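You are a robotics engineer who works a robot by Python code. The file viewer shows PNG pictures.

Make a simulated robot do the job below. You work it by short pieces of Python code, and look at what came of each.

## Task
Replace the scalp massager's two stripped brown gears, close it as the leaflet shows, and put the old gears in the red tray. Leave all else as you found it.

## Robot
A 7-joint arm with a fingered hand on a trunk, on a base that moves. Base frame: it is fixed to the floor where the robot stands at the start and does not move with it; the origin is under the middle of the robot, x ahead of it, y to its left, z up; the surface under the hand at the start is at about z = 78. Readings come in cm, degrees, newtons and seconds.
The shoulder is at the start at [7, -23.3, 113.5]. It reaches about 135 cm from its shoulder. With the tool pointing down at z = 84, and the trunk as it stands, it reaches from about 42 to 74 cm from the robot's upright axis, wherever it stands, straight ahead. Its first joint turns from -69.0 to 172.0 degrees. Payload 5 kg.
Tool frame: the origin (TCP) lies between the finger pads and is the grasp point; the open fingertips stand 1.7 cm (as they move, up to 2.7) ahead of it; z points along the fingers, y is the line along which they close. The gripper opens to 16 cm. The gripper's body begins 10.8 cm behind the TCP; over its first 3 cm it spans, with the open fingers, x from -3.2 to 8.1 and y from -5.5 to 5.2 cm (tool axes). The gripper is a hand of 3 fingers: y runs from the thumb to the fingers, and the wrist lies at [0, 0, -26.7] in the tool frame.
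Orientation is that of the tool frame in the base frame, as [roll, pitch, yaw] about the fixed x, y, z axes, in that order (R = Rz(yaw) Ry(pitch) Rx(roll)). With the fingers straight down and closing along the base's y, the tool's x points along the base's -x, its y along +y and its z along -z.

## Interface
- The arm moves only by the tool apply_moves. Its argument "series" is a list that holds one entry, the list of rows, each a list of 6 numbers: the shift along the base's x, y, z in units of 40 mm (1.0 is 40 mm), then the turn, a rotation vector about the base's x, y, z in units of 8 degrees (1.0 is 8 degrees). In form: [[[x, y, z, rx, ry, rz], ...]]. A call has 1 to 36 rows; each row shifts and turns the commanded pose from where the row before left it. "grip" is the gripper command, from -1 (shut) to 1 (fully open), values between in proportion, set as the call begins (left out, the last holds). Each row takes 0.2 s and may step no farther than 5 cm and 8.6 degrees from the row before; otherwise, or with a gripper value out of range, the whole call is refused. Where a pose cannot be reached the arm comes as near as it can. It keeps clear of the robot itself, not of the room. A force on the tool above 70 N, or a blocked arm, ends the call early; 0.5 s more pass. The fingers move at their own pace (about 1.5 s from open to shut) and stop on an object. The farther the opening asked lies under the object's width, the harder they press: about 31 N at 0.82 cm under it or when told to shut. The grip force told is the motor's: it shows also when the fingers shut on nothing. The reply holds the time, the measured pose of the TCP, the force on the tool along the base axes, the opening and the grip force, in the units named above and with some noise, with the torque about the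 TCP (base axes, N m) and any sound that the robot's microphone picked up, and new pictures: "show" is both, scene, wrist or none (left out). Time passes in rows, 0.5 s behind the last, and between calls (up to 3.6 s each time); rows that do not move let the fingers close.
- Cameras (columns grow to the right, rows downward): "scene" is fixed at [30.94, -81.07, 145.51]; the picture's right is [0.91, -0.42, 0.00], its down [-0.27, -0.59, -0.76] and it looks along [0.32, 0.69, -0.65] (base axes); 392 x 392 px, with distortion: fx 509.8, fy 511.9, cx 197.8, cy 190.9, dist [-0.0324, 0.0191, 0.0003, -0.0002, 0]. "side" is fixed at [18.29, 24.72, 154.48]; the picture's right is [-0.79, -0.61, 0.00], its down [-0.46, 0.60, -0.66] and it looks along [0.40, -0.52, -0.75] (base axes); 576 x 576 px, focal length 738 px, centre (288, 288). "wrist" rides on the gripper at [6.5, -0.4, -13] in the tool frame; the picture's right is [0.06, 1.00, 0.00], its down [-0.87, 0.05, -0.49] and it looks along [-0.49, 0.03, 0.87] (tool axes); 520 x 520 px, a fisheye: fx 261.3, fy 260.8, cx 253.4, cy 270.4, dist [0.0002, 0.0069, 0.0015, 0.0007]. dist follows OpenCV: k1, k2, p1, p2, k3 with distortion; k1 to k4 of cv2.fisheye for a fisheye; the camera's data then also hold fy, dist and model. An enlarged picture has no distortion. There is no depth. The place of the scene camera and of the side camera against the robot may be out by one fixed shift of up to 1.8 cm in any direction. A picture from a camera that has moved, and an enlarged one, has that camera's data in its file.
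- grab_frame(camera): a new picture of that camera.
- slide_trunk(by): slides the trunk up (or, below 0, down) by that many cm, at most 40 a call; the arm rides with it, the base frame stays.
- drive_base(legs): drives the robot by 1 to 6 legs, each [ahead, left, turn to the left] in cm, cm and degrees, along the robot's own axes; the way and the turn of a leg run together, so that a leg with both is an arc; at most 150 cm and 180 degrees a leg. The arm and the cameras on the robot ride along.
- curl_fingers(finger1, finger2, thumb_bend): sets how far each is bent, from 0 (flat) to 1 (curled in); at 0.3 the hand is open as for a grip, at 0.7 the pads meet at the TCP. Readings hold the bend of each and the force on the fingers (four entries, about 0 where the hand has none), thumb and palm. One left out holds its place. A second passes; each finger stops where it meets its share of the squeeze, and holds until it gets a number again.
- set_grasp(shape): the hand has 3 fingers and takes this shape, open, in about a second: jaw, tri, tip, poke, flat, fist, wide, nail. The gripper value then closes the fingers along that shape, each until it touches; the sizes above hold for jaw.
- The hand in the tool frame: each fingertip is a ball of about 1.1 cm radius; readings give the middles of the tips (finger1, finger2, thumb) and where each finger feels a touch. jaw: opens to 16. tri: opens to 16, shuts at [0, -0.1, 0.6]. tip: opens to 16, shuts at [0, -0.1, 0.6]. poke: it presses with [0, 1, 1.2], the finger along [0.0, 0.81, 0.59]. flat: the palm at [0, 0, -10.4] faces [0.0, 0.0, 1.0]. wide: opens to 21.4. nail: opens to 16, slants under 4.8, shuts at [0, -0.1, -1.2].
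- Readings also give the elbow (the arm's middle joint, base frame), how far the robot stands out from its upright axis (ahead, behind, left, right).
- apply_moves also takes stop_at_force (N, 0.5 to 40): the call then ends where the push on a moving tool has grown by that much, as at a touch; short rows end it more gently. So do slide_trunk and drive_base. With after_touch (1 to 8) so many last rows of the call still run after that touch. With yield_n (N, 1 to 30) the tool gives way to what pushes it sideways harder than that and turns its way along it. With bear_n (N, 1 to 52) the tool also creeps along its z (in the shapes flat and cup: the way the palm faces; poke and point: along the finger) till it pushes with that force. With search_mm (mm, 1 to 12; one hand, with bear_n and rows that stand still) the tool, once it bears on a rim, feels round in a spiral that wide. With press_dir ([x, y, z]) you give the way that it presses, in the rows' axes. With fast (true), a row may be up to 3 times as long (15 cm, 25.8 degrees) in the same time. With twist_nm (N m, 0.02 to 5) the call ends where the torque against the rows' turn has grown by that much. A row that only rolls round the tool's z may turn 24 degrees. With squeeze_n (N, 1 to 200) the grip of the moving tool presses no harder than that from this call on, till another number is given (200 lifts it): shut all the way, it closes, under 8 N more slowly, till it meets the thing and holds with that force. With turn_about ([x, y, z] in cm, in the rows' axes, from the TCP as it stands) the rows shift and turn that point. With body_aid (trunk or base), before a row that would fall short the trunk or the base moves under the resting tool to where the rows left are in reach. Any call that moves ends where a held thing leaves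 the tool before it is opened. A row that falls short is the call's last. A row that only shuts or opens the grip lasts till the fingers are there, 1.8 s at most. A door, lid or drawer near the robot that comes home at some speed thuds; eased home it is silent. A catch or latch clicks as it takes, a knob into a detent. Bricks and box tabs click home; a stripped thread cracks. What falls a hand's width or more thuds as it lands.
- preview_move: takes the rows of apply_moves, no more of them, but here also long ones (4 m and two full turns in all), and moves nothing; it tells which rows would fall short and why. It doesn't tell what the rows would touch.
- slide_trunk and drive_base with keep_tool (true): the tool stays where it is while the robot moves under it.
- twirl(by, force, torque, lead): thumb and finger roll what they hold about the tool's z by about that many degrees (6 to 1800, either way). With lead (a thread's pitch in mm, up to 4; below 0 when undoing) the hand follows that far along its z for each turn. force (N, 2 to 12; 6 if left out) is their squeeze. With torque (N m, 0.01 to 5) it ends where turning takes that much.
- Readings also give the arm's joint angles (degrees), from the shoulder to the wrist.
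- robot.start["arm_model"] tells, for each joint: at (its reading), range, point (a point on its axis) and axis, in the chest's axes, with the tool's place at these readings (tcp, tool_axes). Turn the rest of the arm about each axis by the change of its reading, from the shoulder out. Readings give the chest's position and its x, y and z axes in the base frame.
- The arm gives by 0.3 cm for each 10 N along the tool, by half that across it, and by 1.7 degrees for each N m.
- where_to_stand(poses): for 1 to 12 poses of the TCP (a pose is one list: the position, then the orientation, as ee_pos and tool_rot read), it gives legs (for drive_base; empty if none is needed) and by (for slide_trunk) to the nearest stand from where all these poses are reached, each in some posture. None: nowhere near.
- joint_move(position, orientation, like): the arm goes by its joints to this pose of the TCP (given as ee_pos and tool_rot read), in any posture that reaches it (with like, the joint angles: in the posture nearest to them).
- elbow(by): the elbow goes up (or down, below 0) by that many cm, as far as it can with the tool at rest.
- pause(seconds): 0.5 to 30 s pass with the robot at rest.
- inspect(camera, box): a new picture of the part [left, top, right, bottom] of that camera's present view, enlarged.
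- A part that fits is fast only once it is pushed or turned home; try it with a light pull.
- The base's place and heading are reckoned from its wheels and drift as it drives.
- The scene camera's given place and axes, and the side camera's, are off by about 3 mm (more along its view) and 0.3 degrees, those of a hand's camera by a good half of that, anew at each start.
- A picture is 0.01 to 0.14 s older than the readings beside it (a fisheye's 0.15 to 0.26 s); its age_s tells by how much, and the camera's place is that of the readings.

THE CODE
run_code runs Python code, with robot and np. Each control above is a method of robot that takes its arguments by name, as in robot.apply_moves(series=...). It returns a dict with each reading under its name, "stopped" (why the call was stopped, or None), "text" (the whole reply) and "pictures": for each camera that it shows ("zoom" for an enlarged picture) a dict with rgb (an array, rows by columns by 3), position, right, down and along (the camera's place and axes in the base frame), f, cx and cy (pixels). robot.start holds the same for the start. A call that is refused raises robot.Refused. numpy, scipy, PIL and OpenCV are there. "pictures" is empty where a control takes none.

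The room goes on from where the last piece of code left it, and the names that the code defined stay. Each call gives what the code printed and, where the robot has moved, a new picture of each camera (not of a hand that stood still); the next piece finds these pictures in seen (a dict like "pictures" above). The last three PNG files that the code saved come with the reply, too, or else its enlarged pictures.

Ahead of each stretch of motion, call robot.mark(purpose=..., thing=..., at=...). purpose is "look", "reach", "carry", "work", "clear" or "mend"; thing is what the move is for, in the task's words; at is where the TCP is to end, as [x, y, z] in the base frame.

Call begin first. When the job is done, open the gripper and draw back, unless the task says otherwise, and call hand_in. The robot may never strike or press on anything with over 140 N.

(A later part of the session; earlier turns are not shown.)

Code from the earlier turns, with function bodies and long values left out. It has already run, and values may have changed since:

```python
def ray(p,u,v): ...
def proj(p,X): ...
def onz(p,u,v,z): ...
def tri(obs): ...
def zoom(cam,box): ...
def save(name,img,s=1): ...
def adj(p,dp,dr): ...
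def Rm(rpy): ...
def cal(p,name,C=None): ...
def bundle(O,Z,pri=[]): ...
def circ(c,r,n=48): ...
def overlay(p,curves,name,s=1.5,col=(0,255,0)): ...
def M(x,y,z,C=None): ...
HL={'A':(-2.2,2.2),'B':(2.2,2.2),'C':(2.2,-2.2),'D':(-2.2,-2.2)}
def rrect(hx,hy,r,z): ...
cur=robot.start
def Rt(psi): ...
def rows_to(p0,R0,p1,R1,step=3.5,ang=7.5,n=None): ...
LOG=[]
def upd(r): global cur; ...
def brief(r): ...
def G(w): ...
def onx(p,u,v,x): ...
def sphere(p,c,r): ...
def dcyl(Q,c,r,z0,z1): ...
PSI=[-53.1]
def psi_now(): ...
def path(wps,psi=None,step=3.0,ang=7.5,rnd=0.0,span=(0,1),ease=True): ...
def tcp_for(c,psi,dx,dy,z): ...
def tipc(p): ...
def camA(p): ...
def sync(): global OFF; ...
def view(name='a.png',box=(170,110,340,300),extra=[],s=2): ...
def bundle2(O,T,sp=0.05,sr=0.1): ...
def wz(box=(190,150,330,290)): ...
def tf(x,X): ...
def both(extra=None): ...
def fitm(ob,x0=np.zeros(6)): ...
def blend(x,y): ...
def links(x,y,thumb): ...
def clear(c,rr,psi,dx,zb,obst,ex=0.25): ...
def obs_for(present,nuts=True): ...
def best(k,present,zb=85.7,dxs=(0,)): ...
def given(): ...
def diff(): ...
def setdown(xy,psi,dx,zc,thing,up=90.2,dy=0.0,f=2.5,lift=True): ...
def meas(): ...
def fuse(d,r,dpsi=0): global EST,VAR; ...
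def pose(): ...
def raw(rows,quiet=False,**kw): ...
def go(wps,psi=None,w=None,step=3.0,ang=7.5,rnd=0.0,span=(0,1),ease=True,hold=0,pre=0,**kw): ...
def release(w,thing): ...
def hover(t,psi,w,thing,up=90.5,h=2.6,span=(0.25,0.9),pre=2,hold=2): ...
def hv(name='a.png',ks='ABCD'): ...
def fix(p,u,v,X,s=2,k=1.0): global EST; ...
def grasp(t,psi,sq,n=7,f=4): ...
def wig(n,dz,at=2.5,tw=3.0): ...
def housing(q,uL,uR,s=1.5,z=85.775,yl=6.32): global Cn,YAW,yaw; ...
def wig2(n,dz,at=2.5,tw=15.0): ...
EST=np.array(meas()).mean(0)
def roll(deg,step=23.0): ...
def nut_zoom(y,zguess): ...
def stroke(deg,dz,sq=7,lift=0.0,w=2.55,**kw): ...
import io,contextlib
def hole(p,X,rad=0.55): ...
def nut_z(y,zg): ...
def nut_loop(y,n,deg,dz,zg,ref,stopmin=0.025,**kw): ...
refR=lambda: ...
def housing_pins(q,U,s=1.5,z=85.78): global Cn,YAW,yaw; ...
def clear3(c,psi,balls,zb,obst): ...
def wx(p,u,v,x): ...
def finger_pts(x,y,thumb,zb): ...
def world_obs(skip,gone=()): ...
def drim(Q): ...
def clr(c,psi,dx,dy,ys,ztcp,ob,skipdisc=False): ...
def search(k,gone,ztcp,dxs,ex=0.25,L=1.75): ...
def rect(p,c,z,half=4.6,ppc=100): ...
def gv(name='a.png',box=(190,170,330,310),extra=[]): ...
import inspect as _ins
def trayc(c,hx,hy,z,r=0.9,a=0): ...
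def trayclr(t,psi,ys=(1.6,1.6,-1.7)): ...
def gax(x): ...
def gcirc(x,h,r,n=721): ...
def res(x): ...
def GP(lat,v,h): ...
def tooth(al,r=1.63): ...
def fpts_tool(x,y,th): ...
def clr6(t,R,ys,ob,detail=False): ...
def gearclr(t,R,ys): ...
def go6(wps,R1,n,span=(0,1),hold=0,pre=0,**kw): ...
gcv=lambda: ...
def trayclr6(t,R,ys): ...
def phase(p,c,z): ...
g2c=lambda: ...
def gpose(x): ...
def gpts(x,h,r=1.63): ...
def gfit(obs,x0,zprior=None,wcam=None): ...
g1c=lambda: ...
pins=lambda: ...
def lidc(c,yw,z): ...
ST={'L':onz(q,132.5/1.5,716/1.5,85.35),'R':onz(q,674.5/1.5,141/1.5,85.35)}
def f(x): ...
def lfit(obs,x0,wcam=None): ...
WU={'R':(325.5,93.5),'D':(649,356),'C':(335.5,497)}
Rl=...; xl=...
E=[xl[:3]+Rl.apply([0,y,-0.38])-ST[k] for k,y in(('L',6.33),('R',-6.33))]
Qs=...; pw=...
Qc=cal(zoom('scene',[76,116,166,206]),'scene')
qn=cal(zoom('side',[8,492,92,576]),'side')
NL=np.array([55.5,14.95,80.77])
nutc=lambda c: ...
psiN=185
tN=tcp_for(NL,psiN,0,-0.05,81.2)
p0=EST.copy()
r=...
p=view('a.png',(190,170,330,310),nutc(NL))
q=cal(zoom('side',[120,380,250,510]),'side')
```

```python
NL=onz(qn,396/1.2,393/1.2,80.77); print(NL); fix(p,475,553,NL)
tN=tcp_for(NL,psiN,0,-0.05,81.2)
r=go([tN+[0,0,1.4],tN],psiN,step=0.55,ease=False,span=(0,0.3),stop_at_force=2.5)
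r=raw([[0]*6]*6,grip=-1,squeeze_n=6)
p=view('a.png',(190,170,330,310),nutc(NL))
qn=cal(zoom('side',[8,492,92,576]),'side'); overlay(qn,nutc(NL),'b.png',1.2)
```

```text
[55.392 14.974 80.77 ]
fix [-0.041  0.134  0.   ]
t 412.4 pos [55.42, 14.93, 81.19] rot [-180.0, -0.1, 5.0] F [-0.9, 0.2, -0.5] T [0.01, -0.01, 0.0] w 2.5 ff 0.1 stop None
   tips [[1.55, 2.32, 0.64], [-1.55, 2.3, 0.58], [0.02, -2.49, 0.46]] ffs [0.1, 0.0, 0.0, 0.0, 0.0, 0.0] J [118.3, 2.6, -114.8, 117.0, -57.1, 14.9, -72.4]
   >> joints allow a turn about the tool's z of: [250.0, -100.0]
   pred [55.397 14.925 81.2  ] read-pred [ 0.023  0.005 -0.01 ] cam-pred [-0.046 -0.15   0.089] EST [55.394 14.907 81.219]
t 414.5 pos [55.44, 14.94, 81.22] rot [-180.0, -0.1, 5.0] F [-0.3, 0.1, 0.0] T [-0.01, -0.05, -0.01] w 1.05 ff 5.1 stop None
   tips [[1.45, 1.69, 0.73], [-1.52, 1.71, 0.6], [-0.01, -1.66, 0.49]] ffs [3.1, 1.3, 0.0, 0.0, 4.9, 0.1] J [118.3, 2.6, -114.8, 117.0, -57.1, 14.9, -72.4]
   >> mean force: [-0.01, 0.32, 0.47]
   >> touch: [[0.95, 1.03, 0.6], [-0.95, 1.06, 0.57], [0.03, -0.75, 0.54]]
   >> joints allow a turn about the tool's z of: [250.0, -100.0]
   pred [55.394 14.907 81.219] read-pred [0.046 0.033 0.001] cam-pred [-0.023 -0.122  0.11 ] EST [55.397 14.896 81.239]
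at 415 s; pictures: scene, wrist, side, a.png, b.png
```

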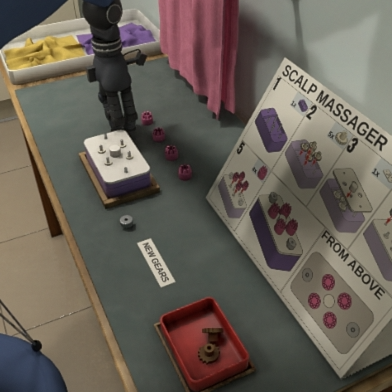

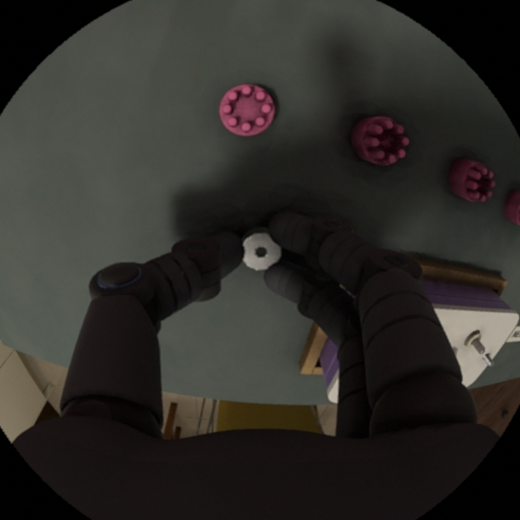

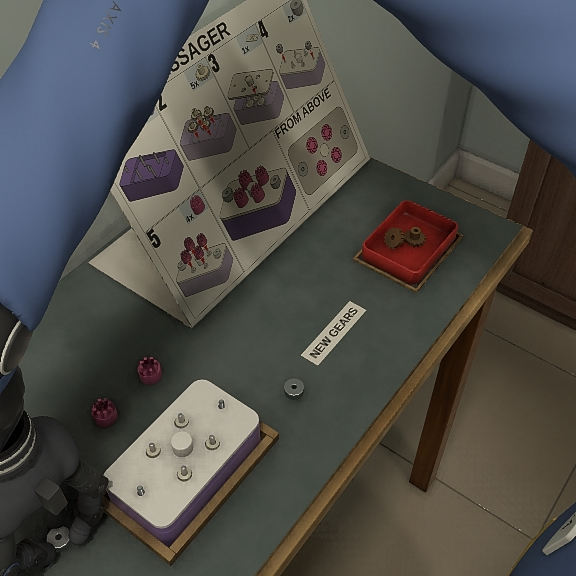

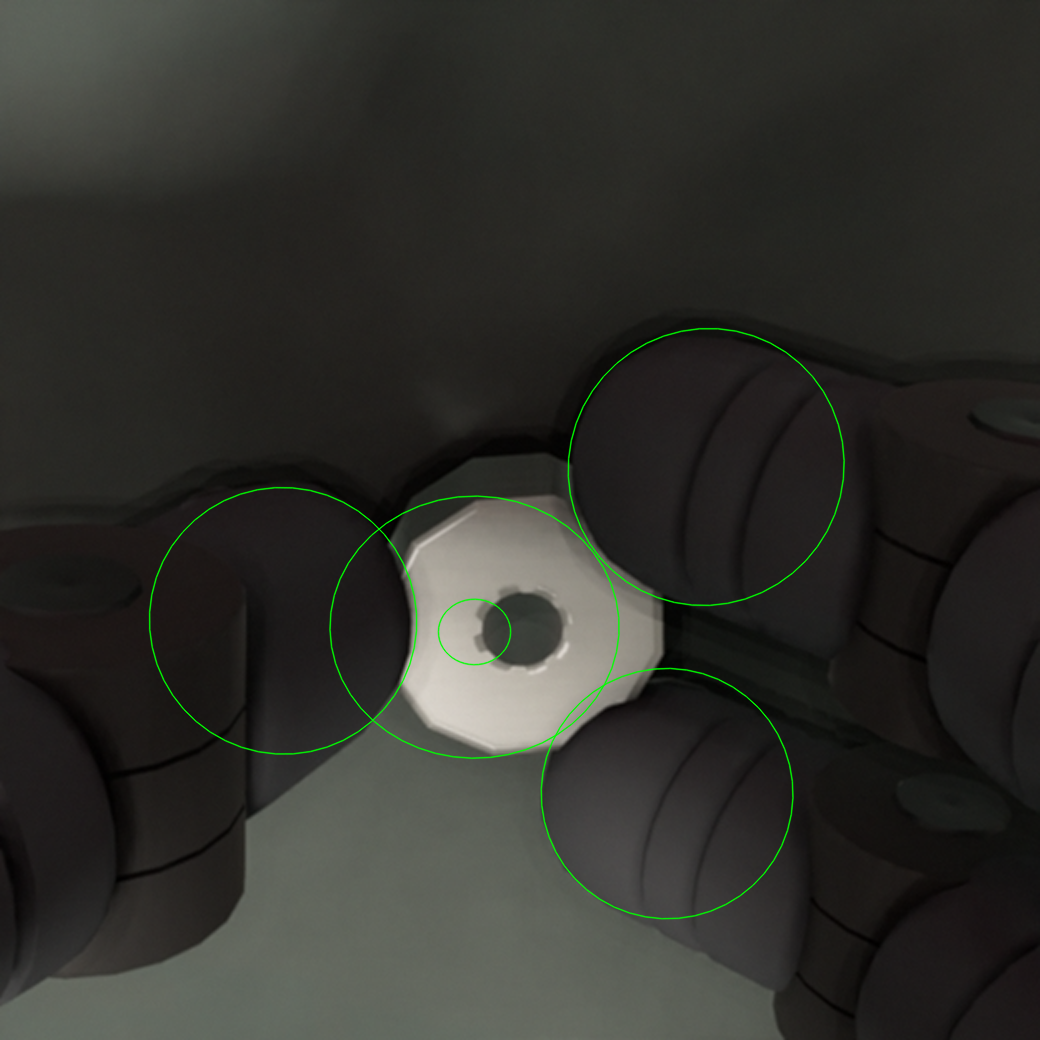

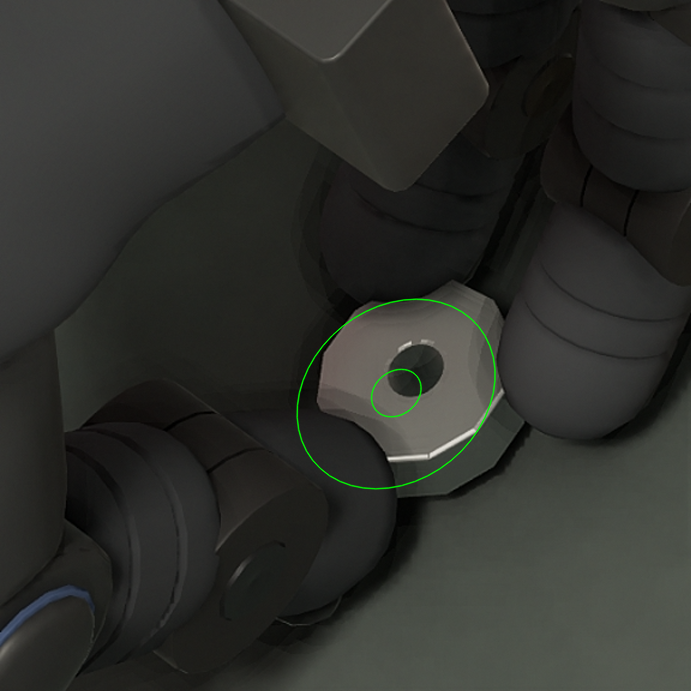

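```python
_,Rn=pose(); cn=Rn.inv().apply(onz(p,523/2,630/2,80.77)-EST); print(cn)
psiP=265; tP=ST['L']-Rt(psiP).apply([cn[0],cn[1],0]); tP[2]=86.65; p0=EST.copy()
robot.mark(purpose='carry',thing='thumb nut',at=list(tP))
r=go([[p0[0],p0[1],89.2],[tP[0],tP[1],89.2],[tP[0],tP[1],87.7]],psiP,step=2.4,ang=8.2,rnd=2.0,span=(0.22,0.9),hold=2)
stc=lambda:pins()[:4]+[ST[k][None] for k in 'LR']+[circ(M(0,0,85.85),1.0)]
p=view('a.png',(170,150,350,330),stc())
Qc=cal(zoom('scene',[84,110,132,158]),'scene'); overlay(dict(Qc,rgb=np.clip(Qc['rgb']*1.4,0,255)),stc(),'c.png',2.5)
Qs=cal(zoom('side',[92,436,188,532]),'side'); overlay(dict(Qs,rgb=np.clip(Qs['rgb']*1.4,0,255)),stc(),'b.png',1.7)
```

```text
[0.048 0.322 0.469]
t 417.9 pos [50.35, 6.86, 87.66] rot [-179.6, 0.2, 84.9] F [0.6, 0.6, -0.5] T [0.0, 0.02, 0.01] w 1.05 ff 6.1 stop None
   tips [[1.45, 1.69, 0.73], [-1.52, 1.71, 0.6], [-0.01, -1.66, 0.49]] ffs [3.5, 2.1, 0.0, 0.1, 5.4, 0.0] J [129.5, 9.2, -117.0, 129.1, -51.0, 19.0, -147.9]
   >> mean force: [0.16, 0.09, -0.71]
   >> touch: [[0.92, 1.1, 0.56], [-0.91, 0.98, 0.58], [-0.01, -0.67, 0.58]]
   >> joints allow a turn about the tool's z of: [320.0, -20.0]
   pred [50.217  6.869 87.7  ] read-pred [ 0.133 -0.009 -0.04 ] cam-pred [ 0.015 -0.075  0.06 ] EST [50.267  6.841 87.707]
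at 418 s; pictures: scene, wrist, side, a.png, c.png, b.png
```

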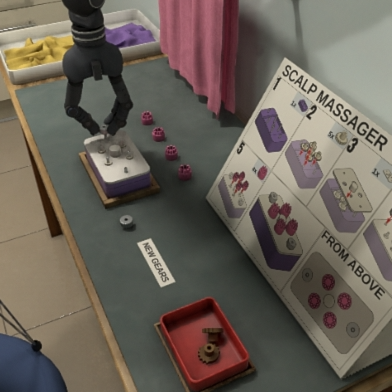

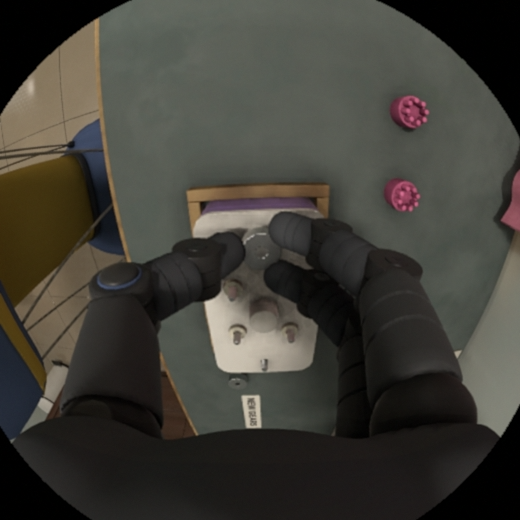

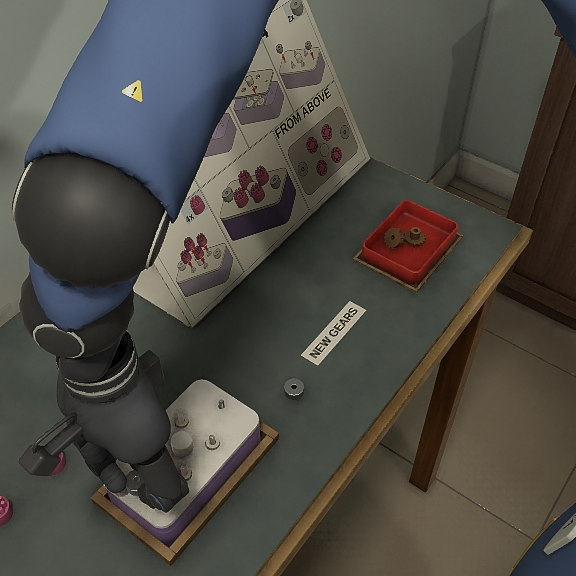

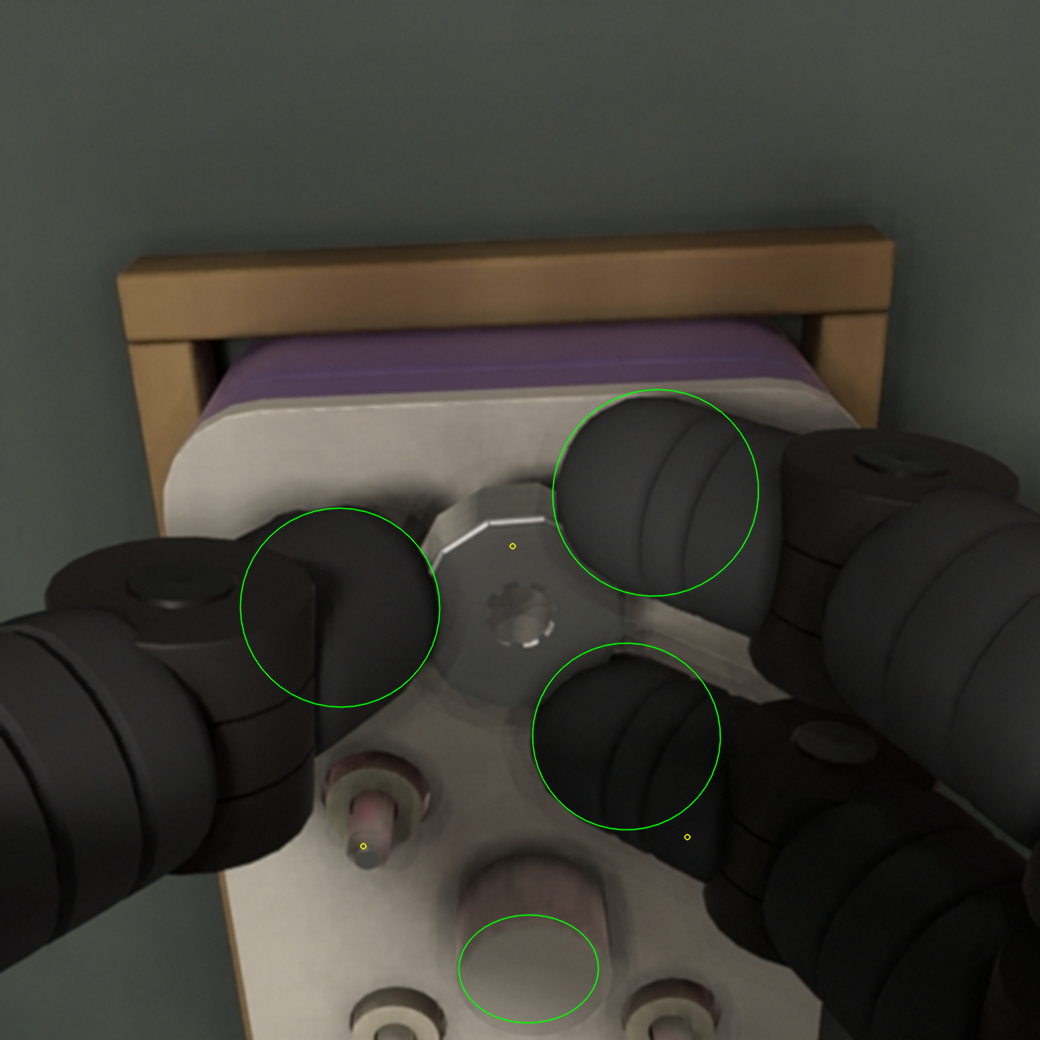

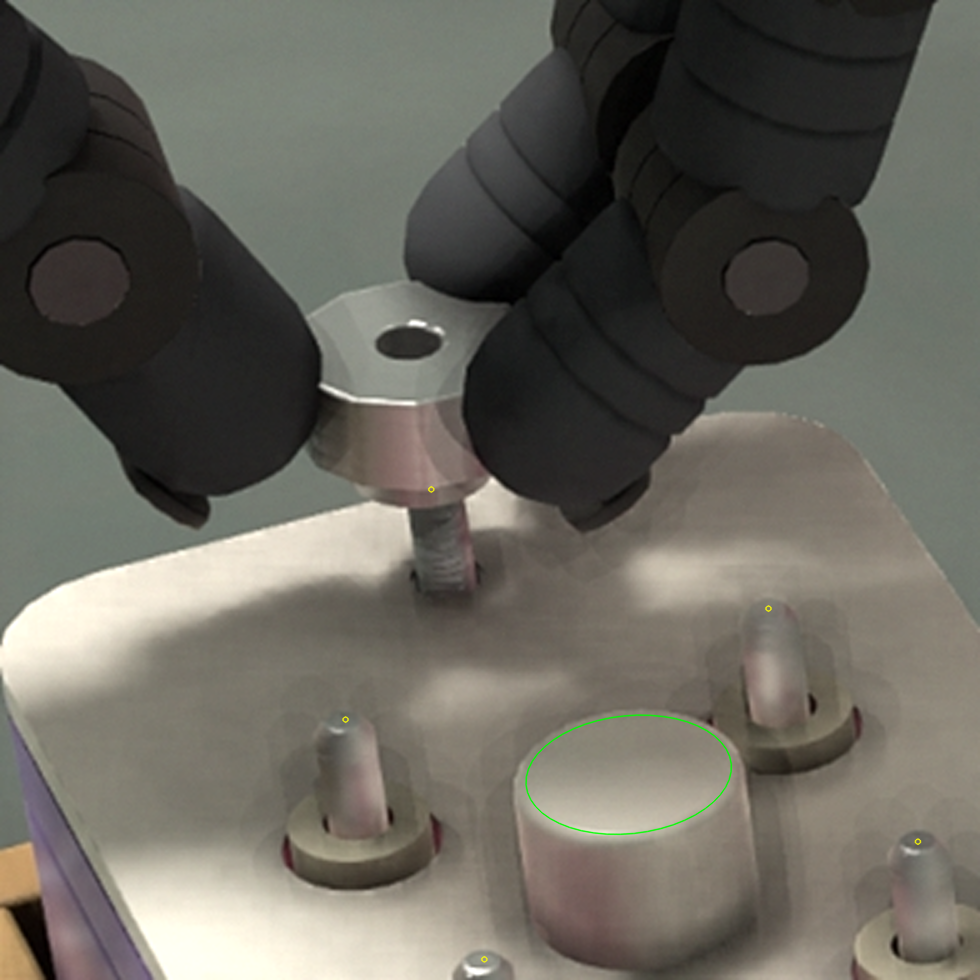

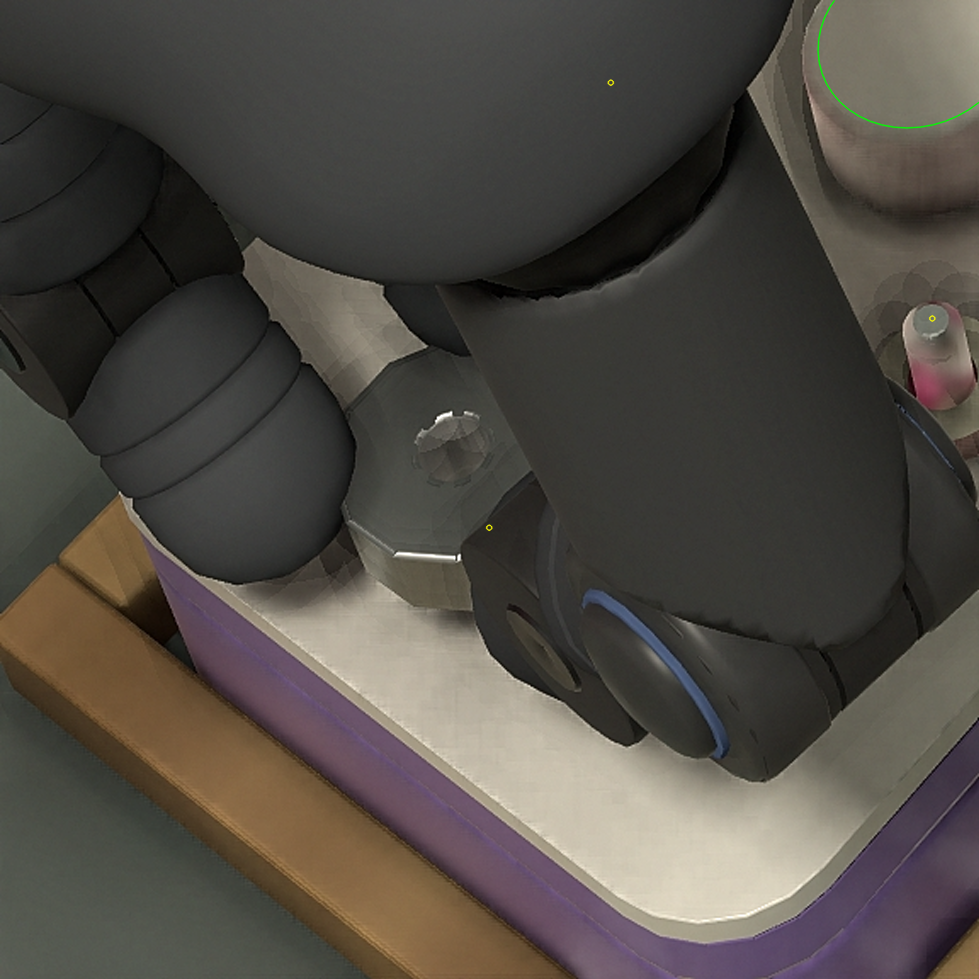

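```python
X,err=tri([(Qs,453.5/1.7,448/1.7),(Qc,409.5/2.5,341/2.5)]); print(X,err,X-ST['L'])
print('wrist',onz(p,521/2,614/2,X[2])-ST['L'],'pinA resid',onz(p,366/2,857/2,85.78)-M(*HL['A'],85.78))
```

```text
[50.559  6.961 87.121] [0.008, 0.008] [0.017 0.073 1.771]
wrist [ 0.07  -0.08   1.771] pinA resid [ 0.024 -0.181  0.   ]
at 418 s; pictures: none, as the robot has not moved
```

```python
r=raw([[-0.01/4,-0.05/4,-0.1/4,0,0,0]]+[[0,0,-0.15/4,0,0,0]]*8+[[0]*6]*2,stop_at_force=2.0)
Qc=cal(zoom('scene',[84,110,132,158]),'scene'); overlay(dict(Qc,rgb=np.clip(Qc['rgb']*1.4,0,255)),stc()+[np.r_[ST['L'][:2],85.775][None]],'c.png',2.5)
Qs=cal(zoom('side',[92,436,188,532]),'side'); overlay(dict(Qs,rgb=np.clip(Qs['rgb']*1.4,0,255)),stc(),'b.png',1.7)
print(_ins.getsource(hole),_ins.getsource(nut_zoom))
```

```text
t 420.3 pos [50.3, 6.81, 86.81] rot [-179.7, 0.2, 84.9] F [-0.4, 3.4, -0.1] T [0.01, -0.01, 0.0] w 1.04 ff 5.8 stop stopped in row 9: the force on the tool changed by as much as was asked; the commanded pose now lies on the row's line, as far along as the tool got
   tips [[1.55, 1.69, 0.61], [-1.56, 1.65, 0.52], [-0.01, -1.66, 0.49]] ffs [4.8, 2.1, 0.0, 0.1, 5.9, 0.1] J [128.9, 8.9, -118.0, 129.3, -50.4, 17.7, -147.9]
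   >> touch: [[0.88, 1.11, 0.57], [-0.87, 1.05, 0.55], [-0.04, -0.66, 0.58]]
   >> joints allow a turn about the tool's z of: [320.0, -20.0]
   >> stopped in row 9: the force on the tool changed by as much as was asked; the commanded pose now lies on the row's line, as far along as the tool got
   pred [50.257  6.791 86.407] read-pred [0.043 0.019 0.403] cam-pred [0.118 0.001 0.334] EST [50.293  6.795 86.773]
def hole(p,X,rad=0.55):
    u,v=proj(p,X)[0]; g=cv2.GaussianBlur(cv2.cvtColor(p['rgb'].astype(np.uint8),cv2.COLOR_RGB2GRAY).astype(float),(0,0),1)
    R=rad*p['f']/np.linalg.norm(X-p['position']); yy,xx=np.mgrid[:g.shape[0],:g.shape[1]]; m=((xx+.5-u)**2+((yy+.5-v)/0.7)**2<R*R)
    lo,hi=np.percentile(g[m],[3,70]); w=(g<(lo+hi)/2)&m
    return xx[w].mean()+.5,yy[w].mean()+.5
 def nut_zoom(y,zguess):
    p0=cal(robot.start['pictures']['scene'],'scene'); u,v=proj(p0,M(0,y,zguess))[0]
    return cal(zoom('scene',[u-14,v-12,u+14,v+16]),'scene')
at 420 s; pictures: scene, wrist, side, c.png, b.png
```

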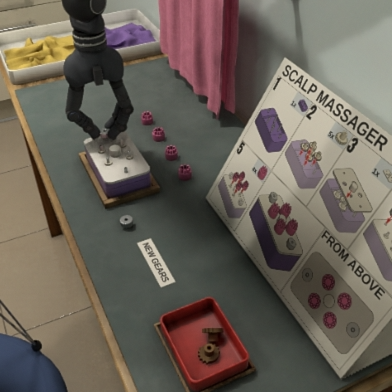

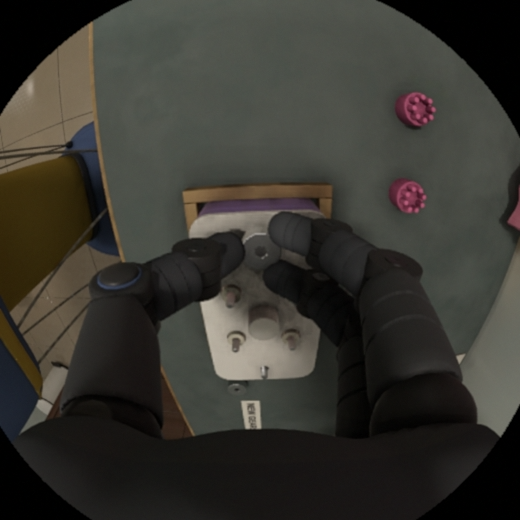

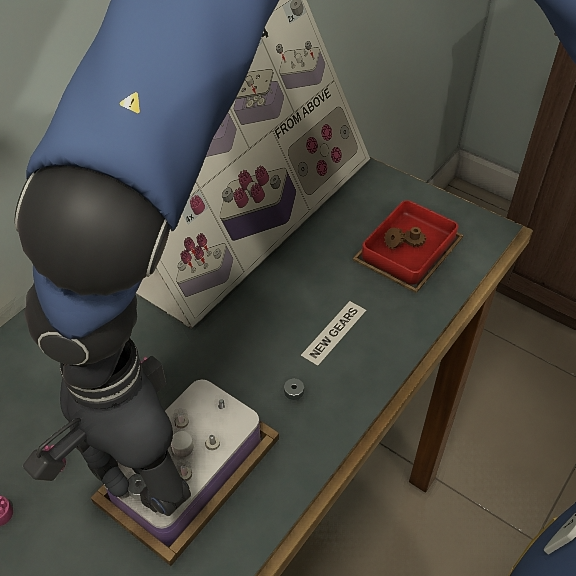

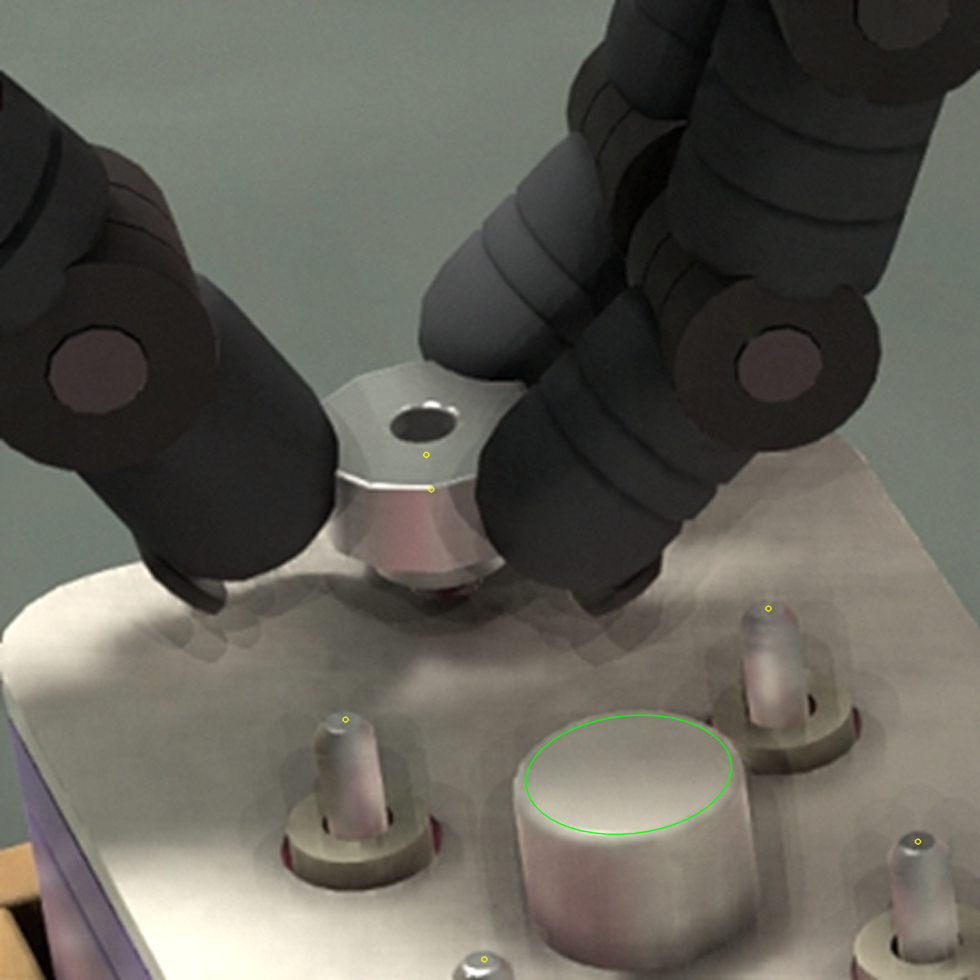

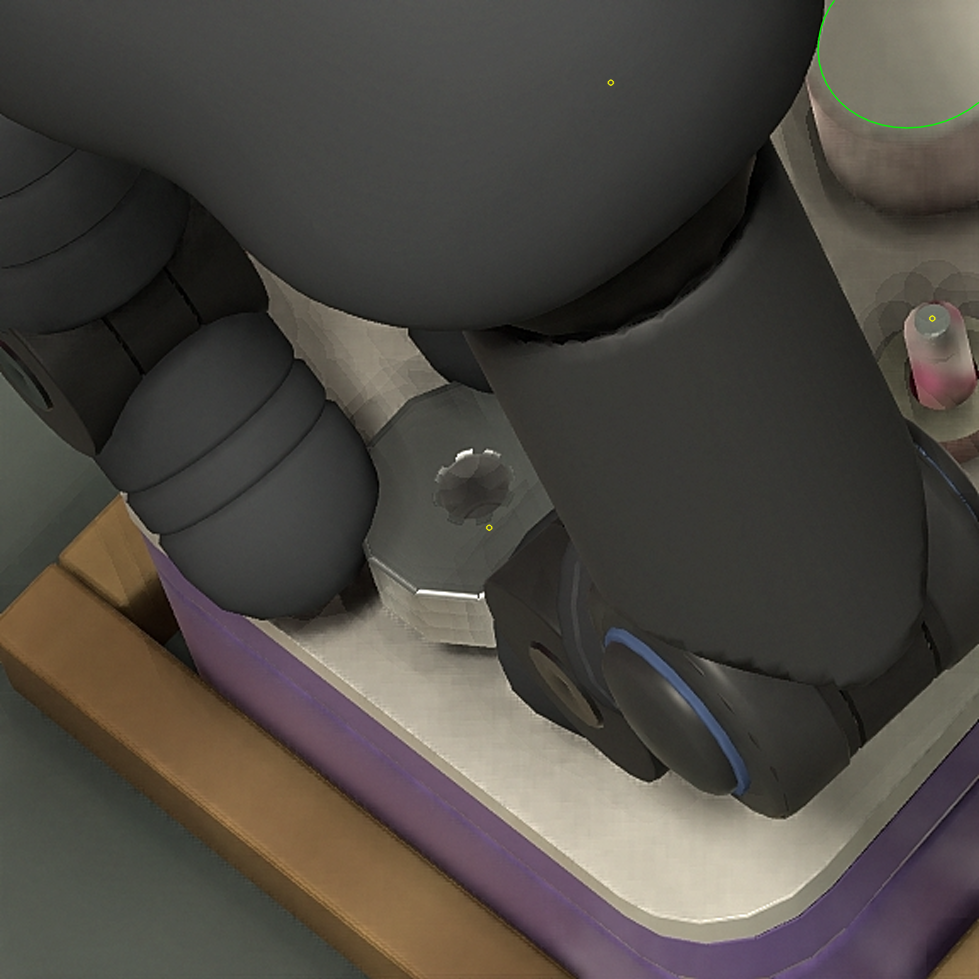

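```python
X,err=tri([(Qs,473/1.7,486/1.7),(Qc,424/2.5,422.5/2.5)]); print(X,err,X-ST['L'])
def turn(deg,c,dz=0.0,pre=[],post=[],**kw):
    """roll about the vertical axis through tool point c"""
    global EST
    ps0=psi_now(); o=Rt(ps0).apply([c[0],c[1],0]); rows=pre+roll(deg)+post
    r=upd(robot.apply_moves(series=[[[float(x) for x in a] for a in rows]],turn_about=[float(x) for x in o],**kw))
    if r['stopped']:
        a=cur['tool_rot'][2]-180; c_=[a+360*k for k in(-1,0,1,2)]; lo,hi=sorted((ps0,ps0+deg)); ps1=min(c_,key=lambda v:max(lo-v,v-hi,0))
    else: ps1=ps0+deg
    PSI[0]=ps1; d=np.array(rows,float)[:,:3].sum(0)*4+o-Rt(ps1).apply([c[0],c[1],0])
    st=r['stopped']; fuse(d,dict(r,stopped=None),abs(ps1-ps0)); brief(r); print('   psi',round(ps1,1),'EST',EST); return r
robot.mark(purpose='work',thing='thumb nut',at=[ST['L'][0],ST['L'][1],86.25])
try:
    r=turn(-300,(0.04,0.33),pre=[[0,0.04/4,-0.05/4,0,0,0]],twist_nm=0.15)
except robot.Refused as ex: print('refused',ex)
z,pz=nut_z(6.335,86.1); print('nut z',z); save('a.png',pz['rgb'],2)
```

```text
[50.573  6.885 86.178] [0.012, 0.012] [ 0.031 -0.004  0.828]
t 423.8 pos [50.48, 6.59, 86.69] rot [180.0, -0.2, 145.1] F [1.3, 0.1, -1.0] T [-0.01, -0.03, 0.04] w 1.07 ff 3.8 stop None
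   tips [[1.51, 1.6, 0.59], [-1.56, 1.65, 0.52], [0.06, -1.79, 0.45]] ffs [4.6, 3.3, 0.1, 0.1, 4.9, 0.1] J [115.9, 13.9, -104.1, 128.7, -68.5, 14.8, 149.5]
   >> touch: [[0.87, 0.96, 0.57], [-0.86, 0.97, 0.59], [0.11, -0.76, 0.58]]
   >> joints allow a turn about the tool's z of: [20.0, -320.0]
   psi -35.1 EST [50.446  6.585 86.671]
nut z 86.22621309339758
at 424 s; pictures: scene, wrist, side, a.png
```

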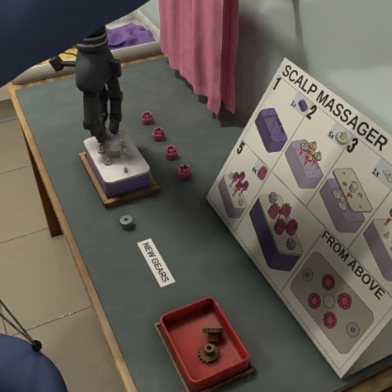

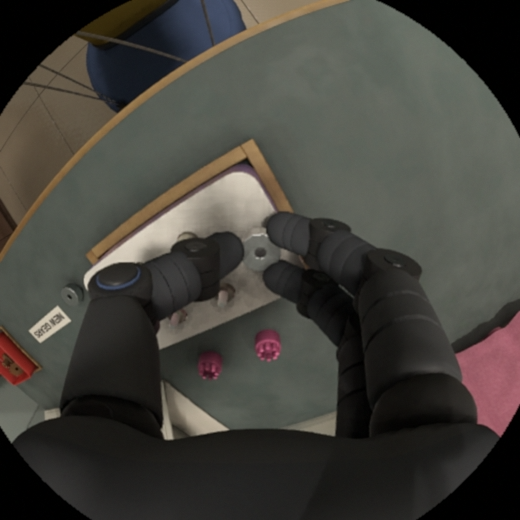

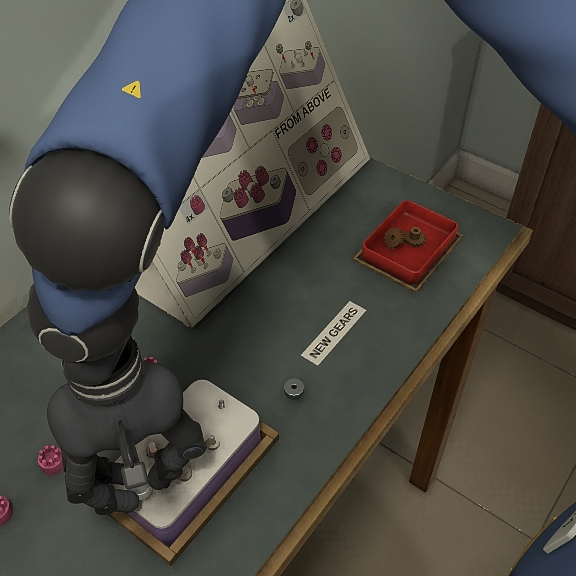

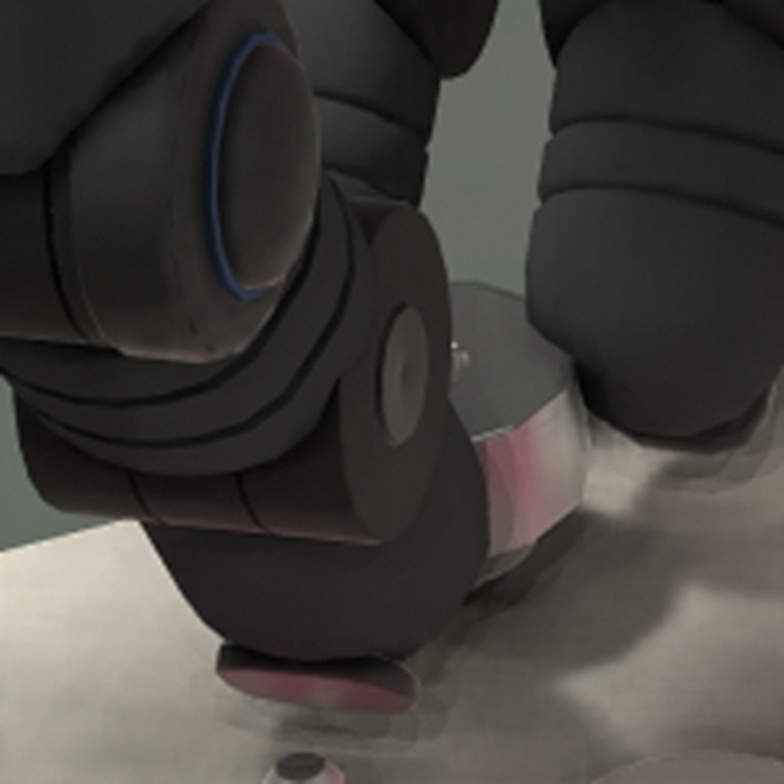

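```python
CN=(0.03,0.25)
def nz(k,zg):
    y=6.335 if k=='L' else -6.335
    with contextlib.redirect_stdout(io.StringIO()): z,pz=nut_z(y,zg)
    return z,pz
def back(k,zt,deg=None):
    deg=265-PSI[0] if deg is None else deg
    ax_=EST+Rt(PSI[0]).apply([*CN,0]); e=np.clip((ST[k]-ax_)[:2]*0.6,-0.1,0.1); lift=max(0.0,min(0.25,86.55-EST[2]))
    with contextlib.redirect_stdout(io.StringIO()):
        r=turn(deg,CN,pre=[[0]*6,[e[0]/4,e[1]/4,lift/4,0,0,0]],post=[[0,0,(zt-EST[2]-lift)/4,0,0,0]],grip=G(2.55),squeeze_n=200)
    print('back t',r['t'],'EST',EST,'ffs',r['finger forces'],r['stopped']); return r
def tighten(deg=300,sq=7,tw=0.12):
    return turn(-deg,CN,pre=[[0]*6]*3,grip=-1,squeeze_n=sq,twist_nm=tw)
r=back('L',86.55); z,pz=nz('L',86.05); print('nut z',z); save('a.png',pz['rgb'],2)
p=view('b.png',(190,170,330,310),[circ(np.r_[ST['L'][:2],z+0.06],0.35)])
```

```text
back t 428.4 EST [50.34   6.884 86.729] ffs [0.1, 0.0, 0.0, 0.1, 0.0, 0.0] None
nut z 86.03939110269177
at 428 s; pictures: scene, wrist, side, a.png, b.png
```

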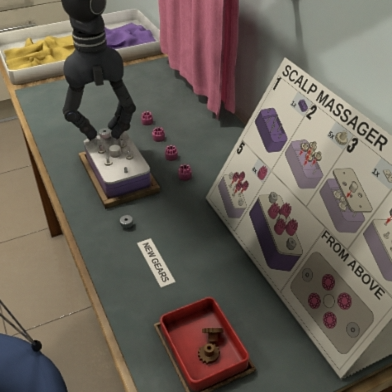

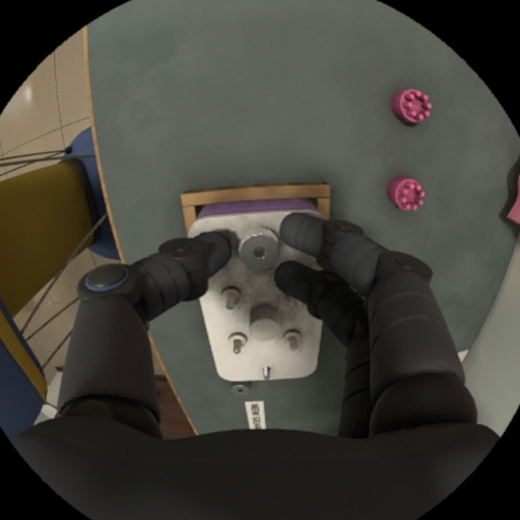

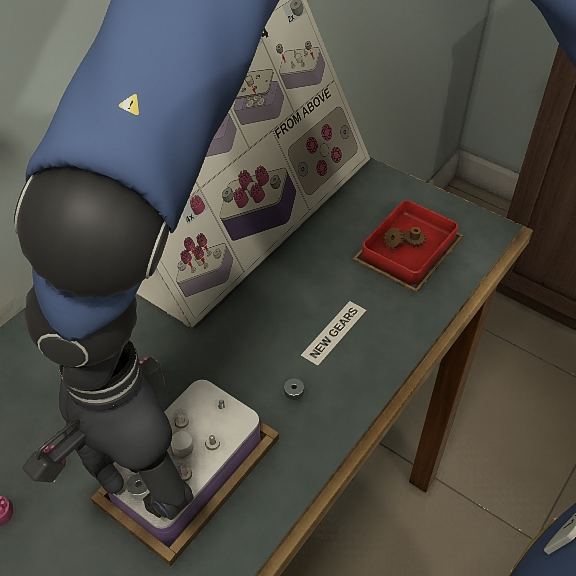

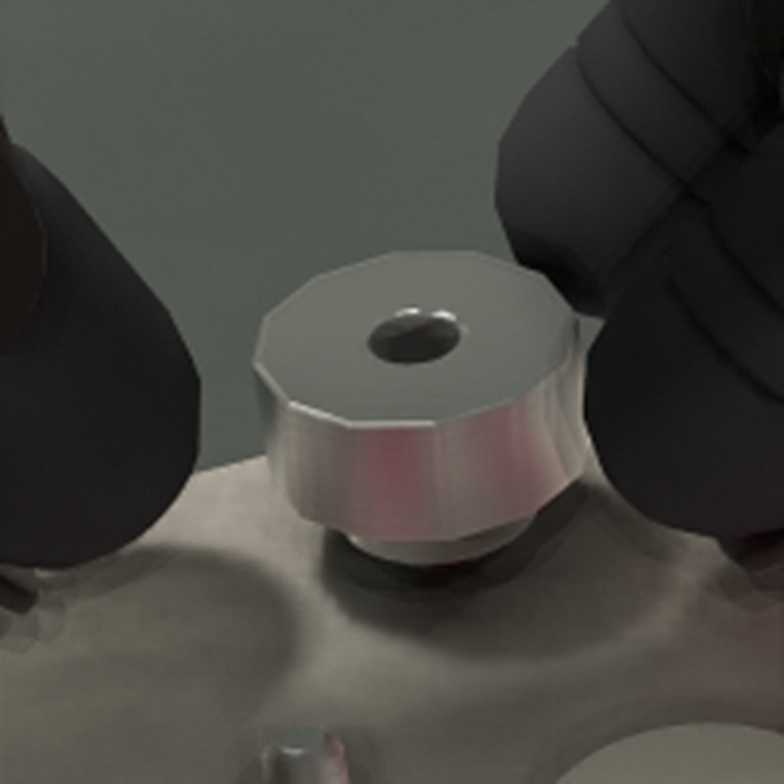

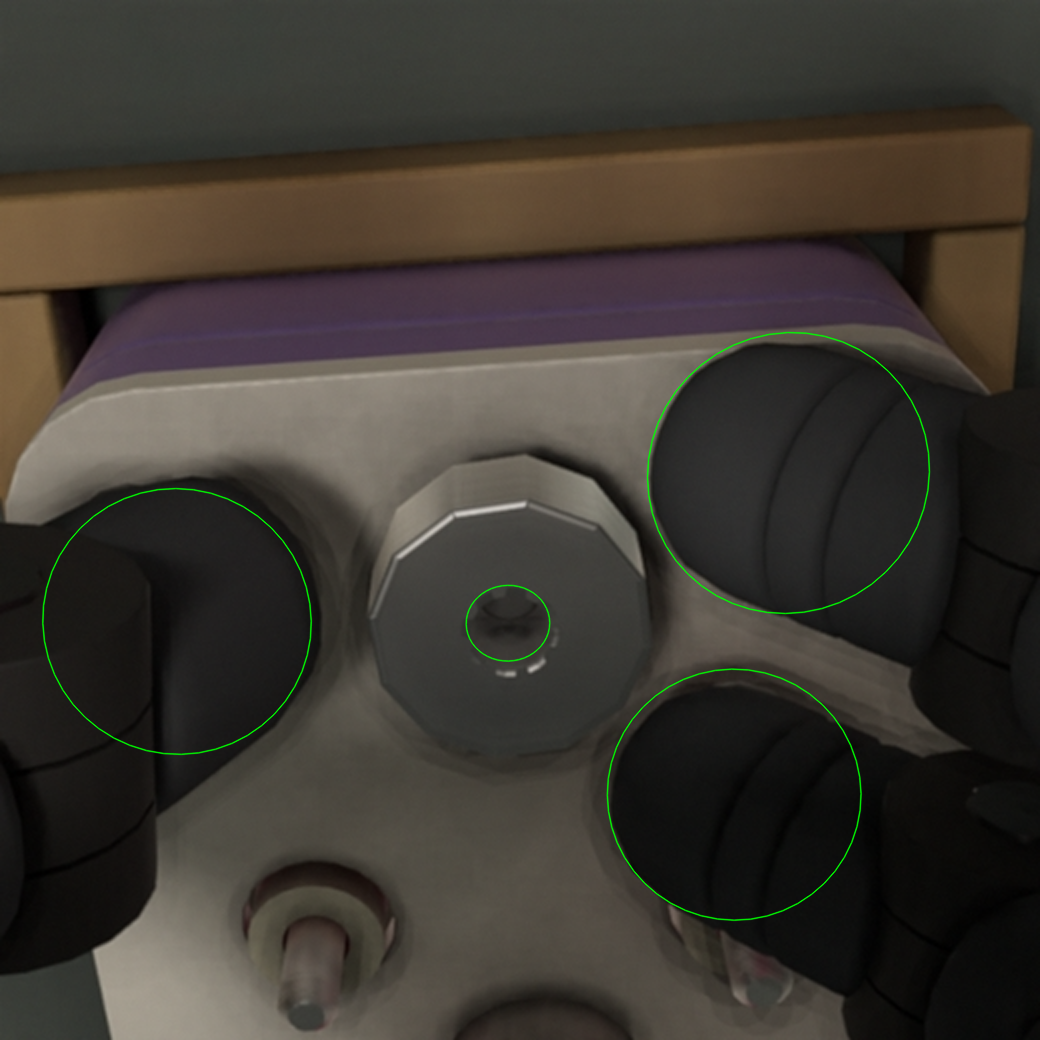

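```python
def tighten(deg=300,sq=7,tw=0.12,dz=0.0):
    with contextlib.redirect_stdout(io.StringIO()):
        r=turn(-deg,CN,pre=[[0,0,dz/4,0,0,0]]+[[0]*6]*2,grip=-1,squeeze_n=sq,twist_nm=tw)
    print('turn t',r['t'],'psi',round(PSI[0]),'F',r['ft_force'],'T',r['ft_torque'],'ffs',r['finger forces'],[l for l in r['text'].split('\n') if 'heard' in l],r['stopped']); return r
def screw(k,z,n):
    for i in range(n):
        r=tighten(dz=float(np.clip(z+0.065+0.45-EST[2],-0.2,0.1)))
        if r['stopped'] or 'heard' in r['text']: return r,z,None
        r=back(k,z+0.065+0.45-0.08); z1,pz=nz(k,z-0.07); print('  nut z',round(z1,3)); d=z-z1; z=z1
        if r['stopped'] or d<0.03: break
    return r,z,pz
r,z,pz=screw('L',z,3)
if pz is not None: save('a.png',pz['rgb'],2)
```

```text
turn t 432.4 psi -35 F [-0.1, -2.1, -0.6] T [-0.06, 0.01, -0.01] ffs [4.0, 3.8, 0.0, 0.0, 6.4, 0.0] [] None
back t 437.0 EST [50.301  6.925 86.515] ffs [0.1, 0.0, 0.0, 0.0, 0.0, 0.0] None
  nut z 85.93
turn t 441.4 psi -35 F [-2.8, -4.3, 0.7] T [-0.02, 0.01, 0.03] ffs [3.3, 3.0, 0.0, 0.1, 9.5, 0.0] [] None
back t 446.6 EST [50.437  6.892 86.496] ffs [0.1, 0.0, 0.0, 0.1, 0.1, 0.0] None
  nut z 85.859
turn t 450.5 psi -35 F [0.1, 2.2, 0.1] T [-0.04, -0.01, 0.01] ffs [4.6, 3.5, 0.0, 0.0, 4.6, 0.0] [] None
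back t 455.0 EST [50.386  6.804 86.392] ffs [0.1, 0.0, 0.1, 0.0, 0.0, 0.0] None
  nut z 85.796
at 455 s; pictures: scene, wrist, side, a.png
```

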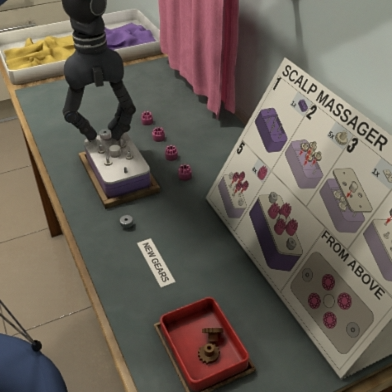

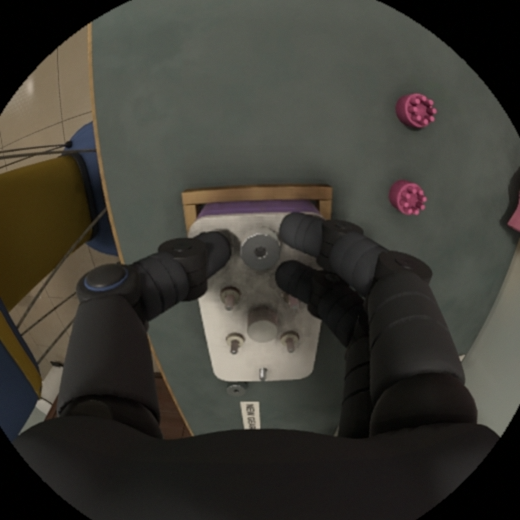

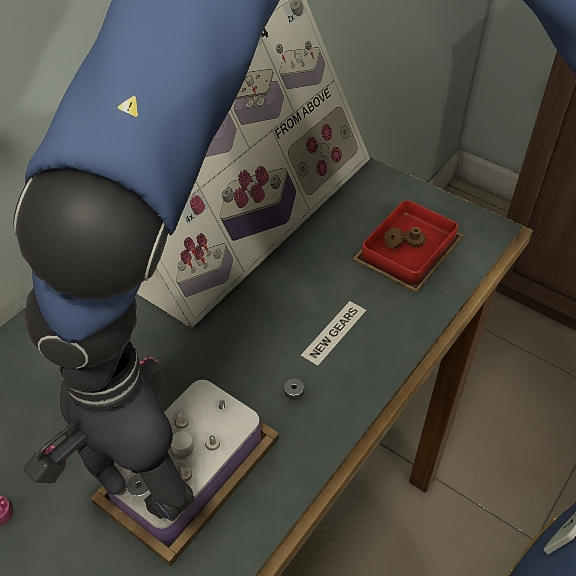

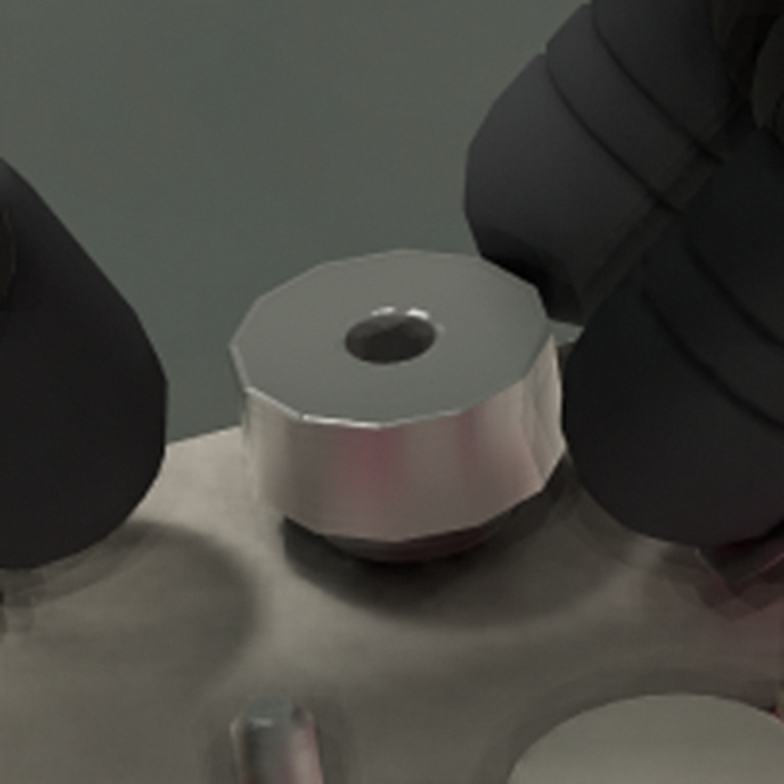

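```python
r=tighten(dz=-0.08)
if not r['stopped']:
    r=back('L',86.28); z,pz=nz('L',85.72); print(z); save('a.png',pz['rgb'],2)
else: print(r['text'])
```

```text
turn t 459.7 psi -35 F [-1.1, -4.6, 0.4] T [-0.07, 0.01, 0.02] ffs [2.1, 2.3, 0.0, 0.0, 6.5, 0.0] [] None
back t 464.7 EST [50.31   6.869 86.34 ] ffs [0.0, 0.0, 0.0, 0.0, 0.1, 0.1] None
85.71946320279488
at 465 s; pictures: scene, wrist, side, a.png
```

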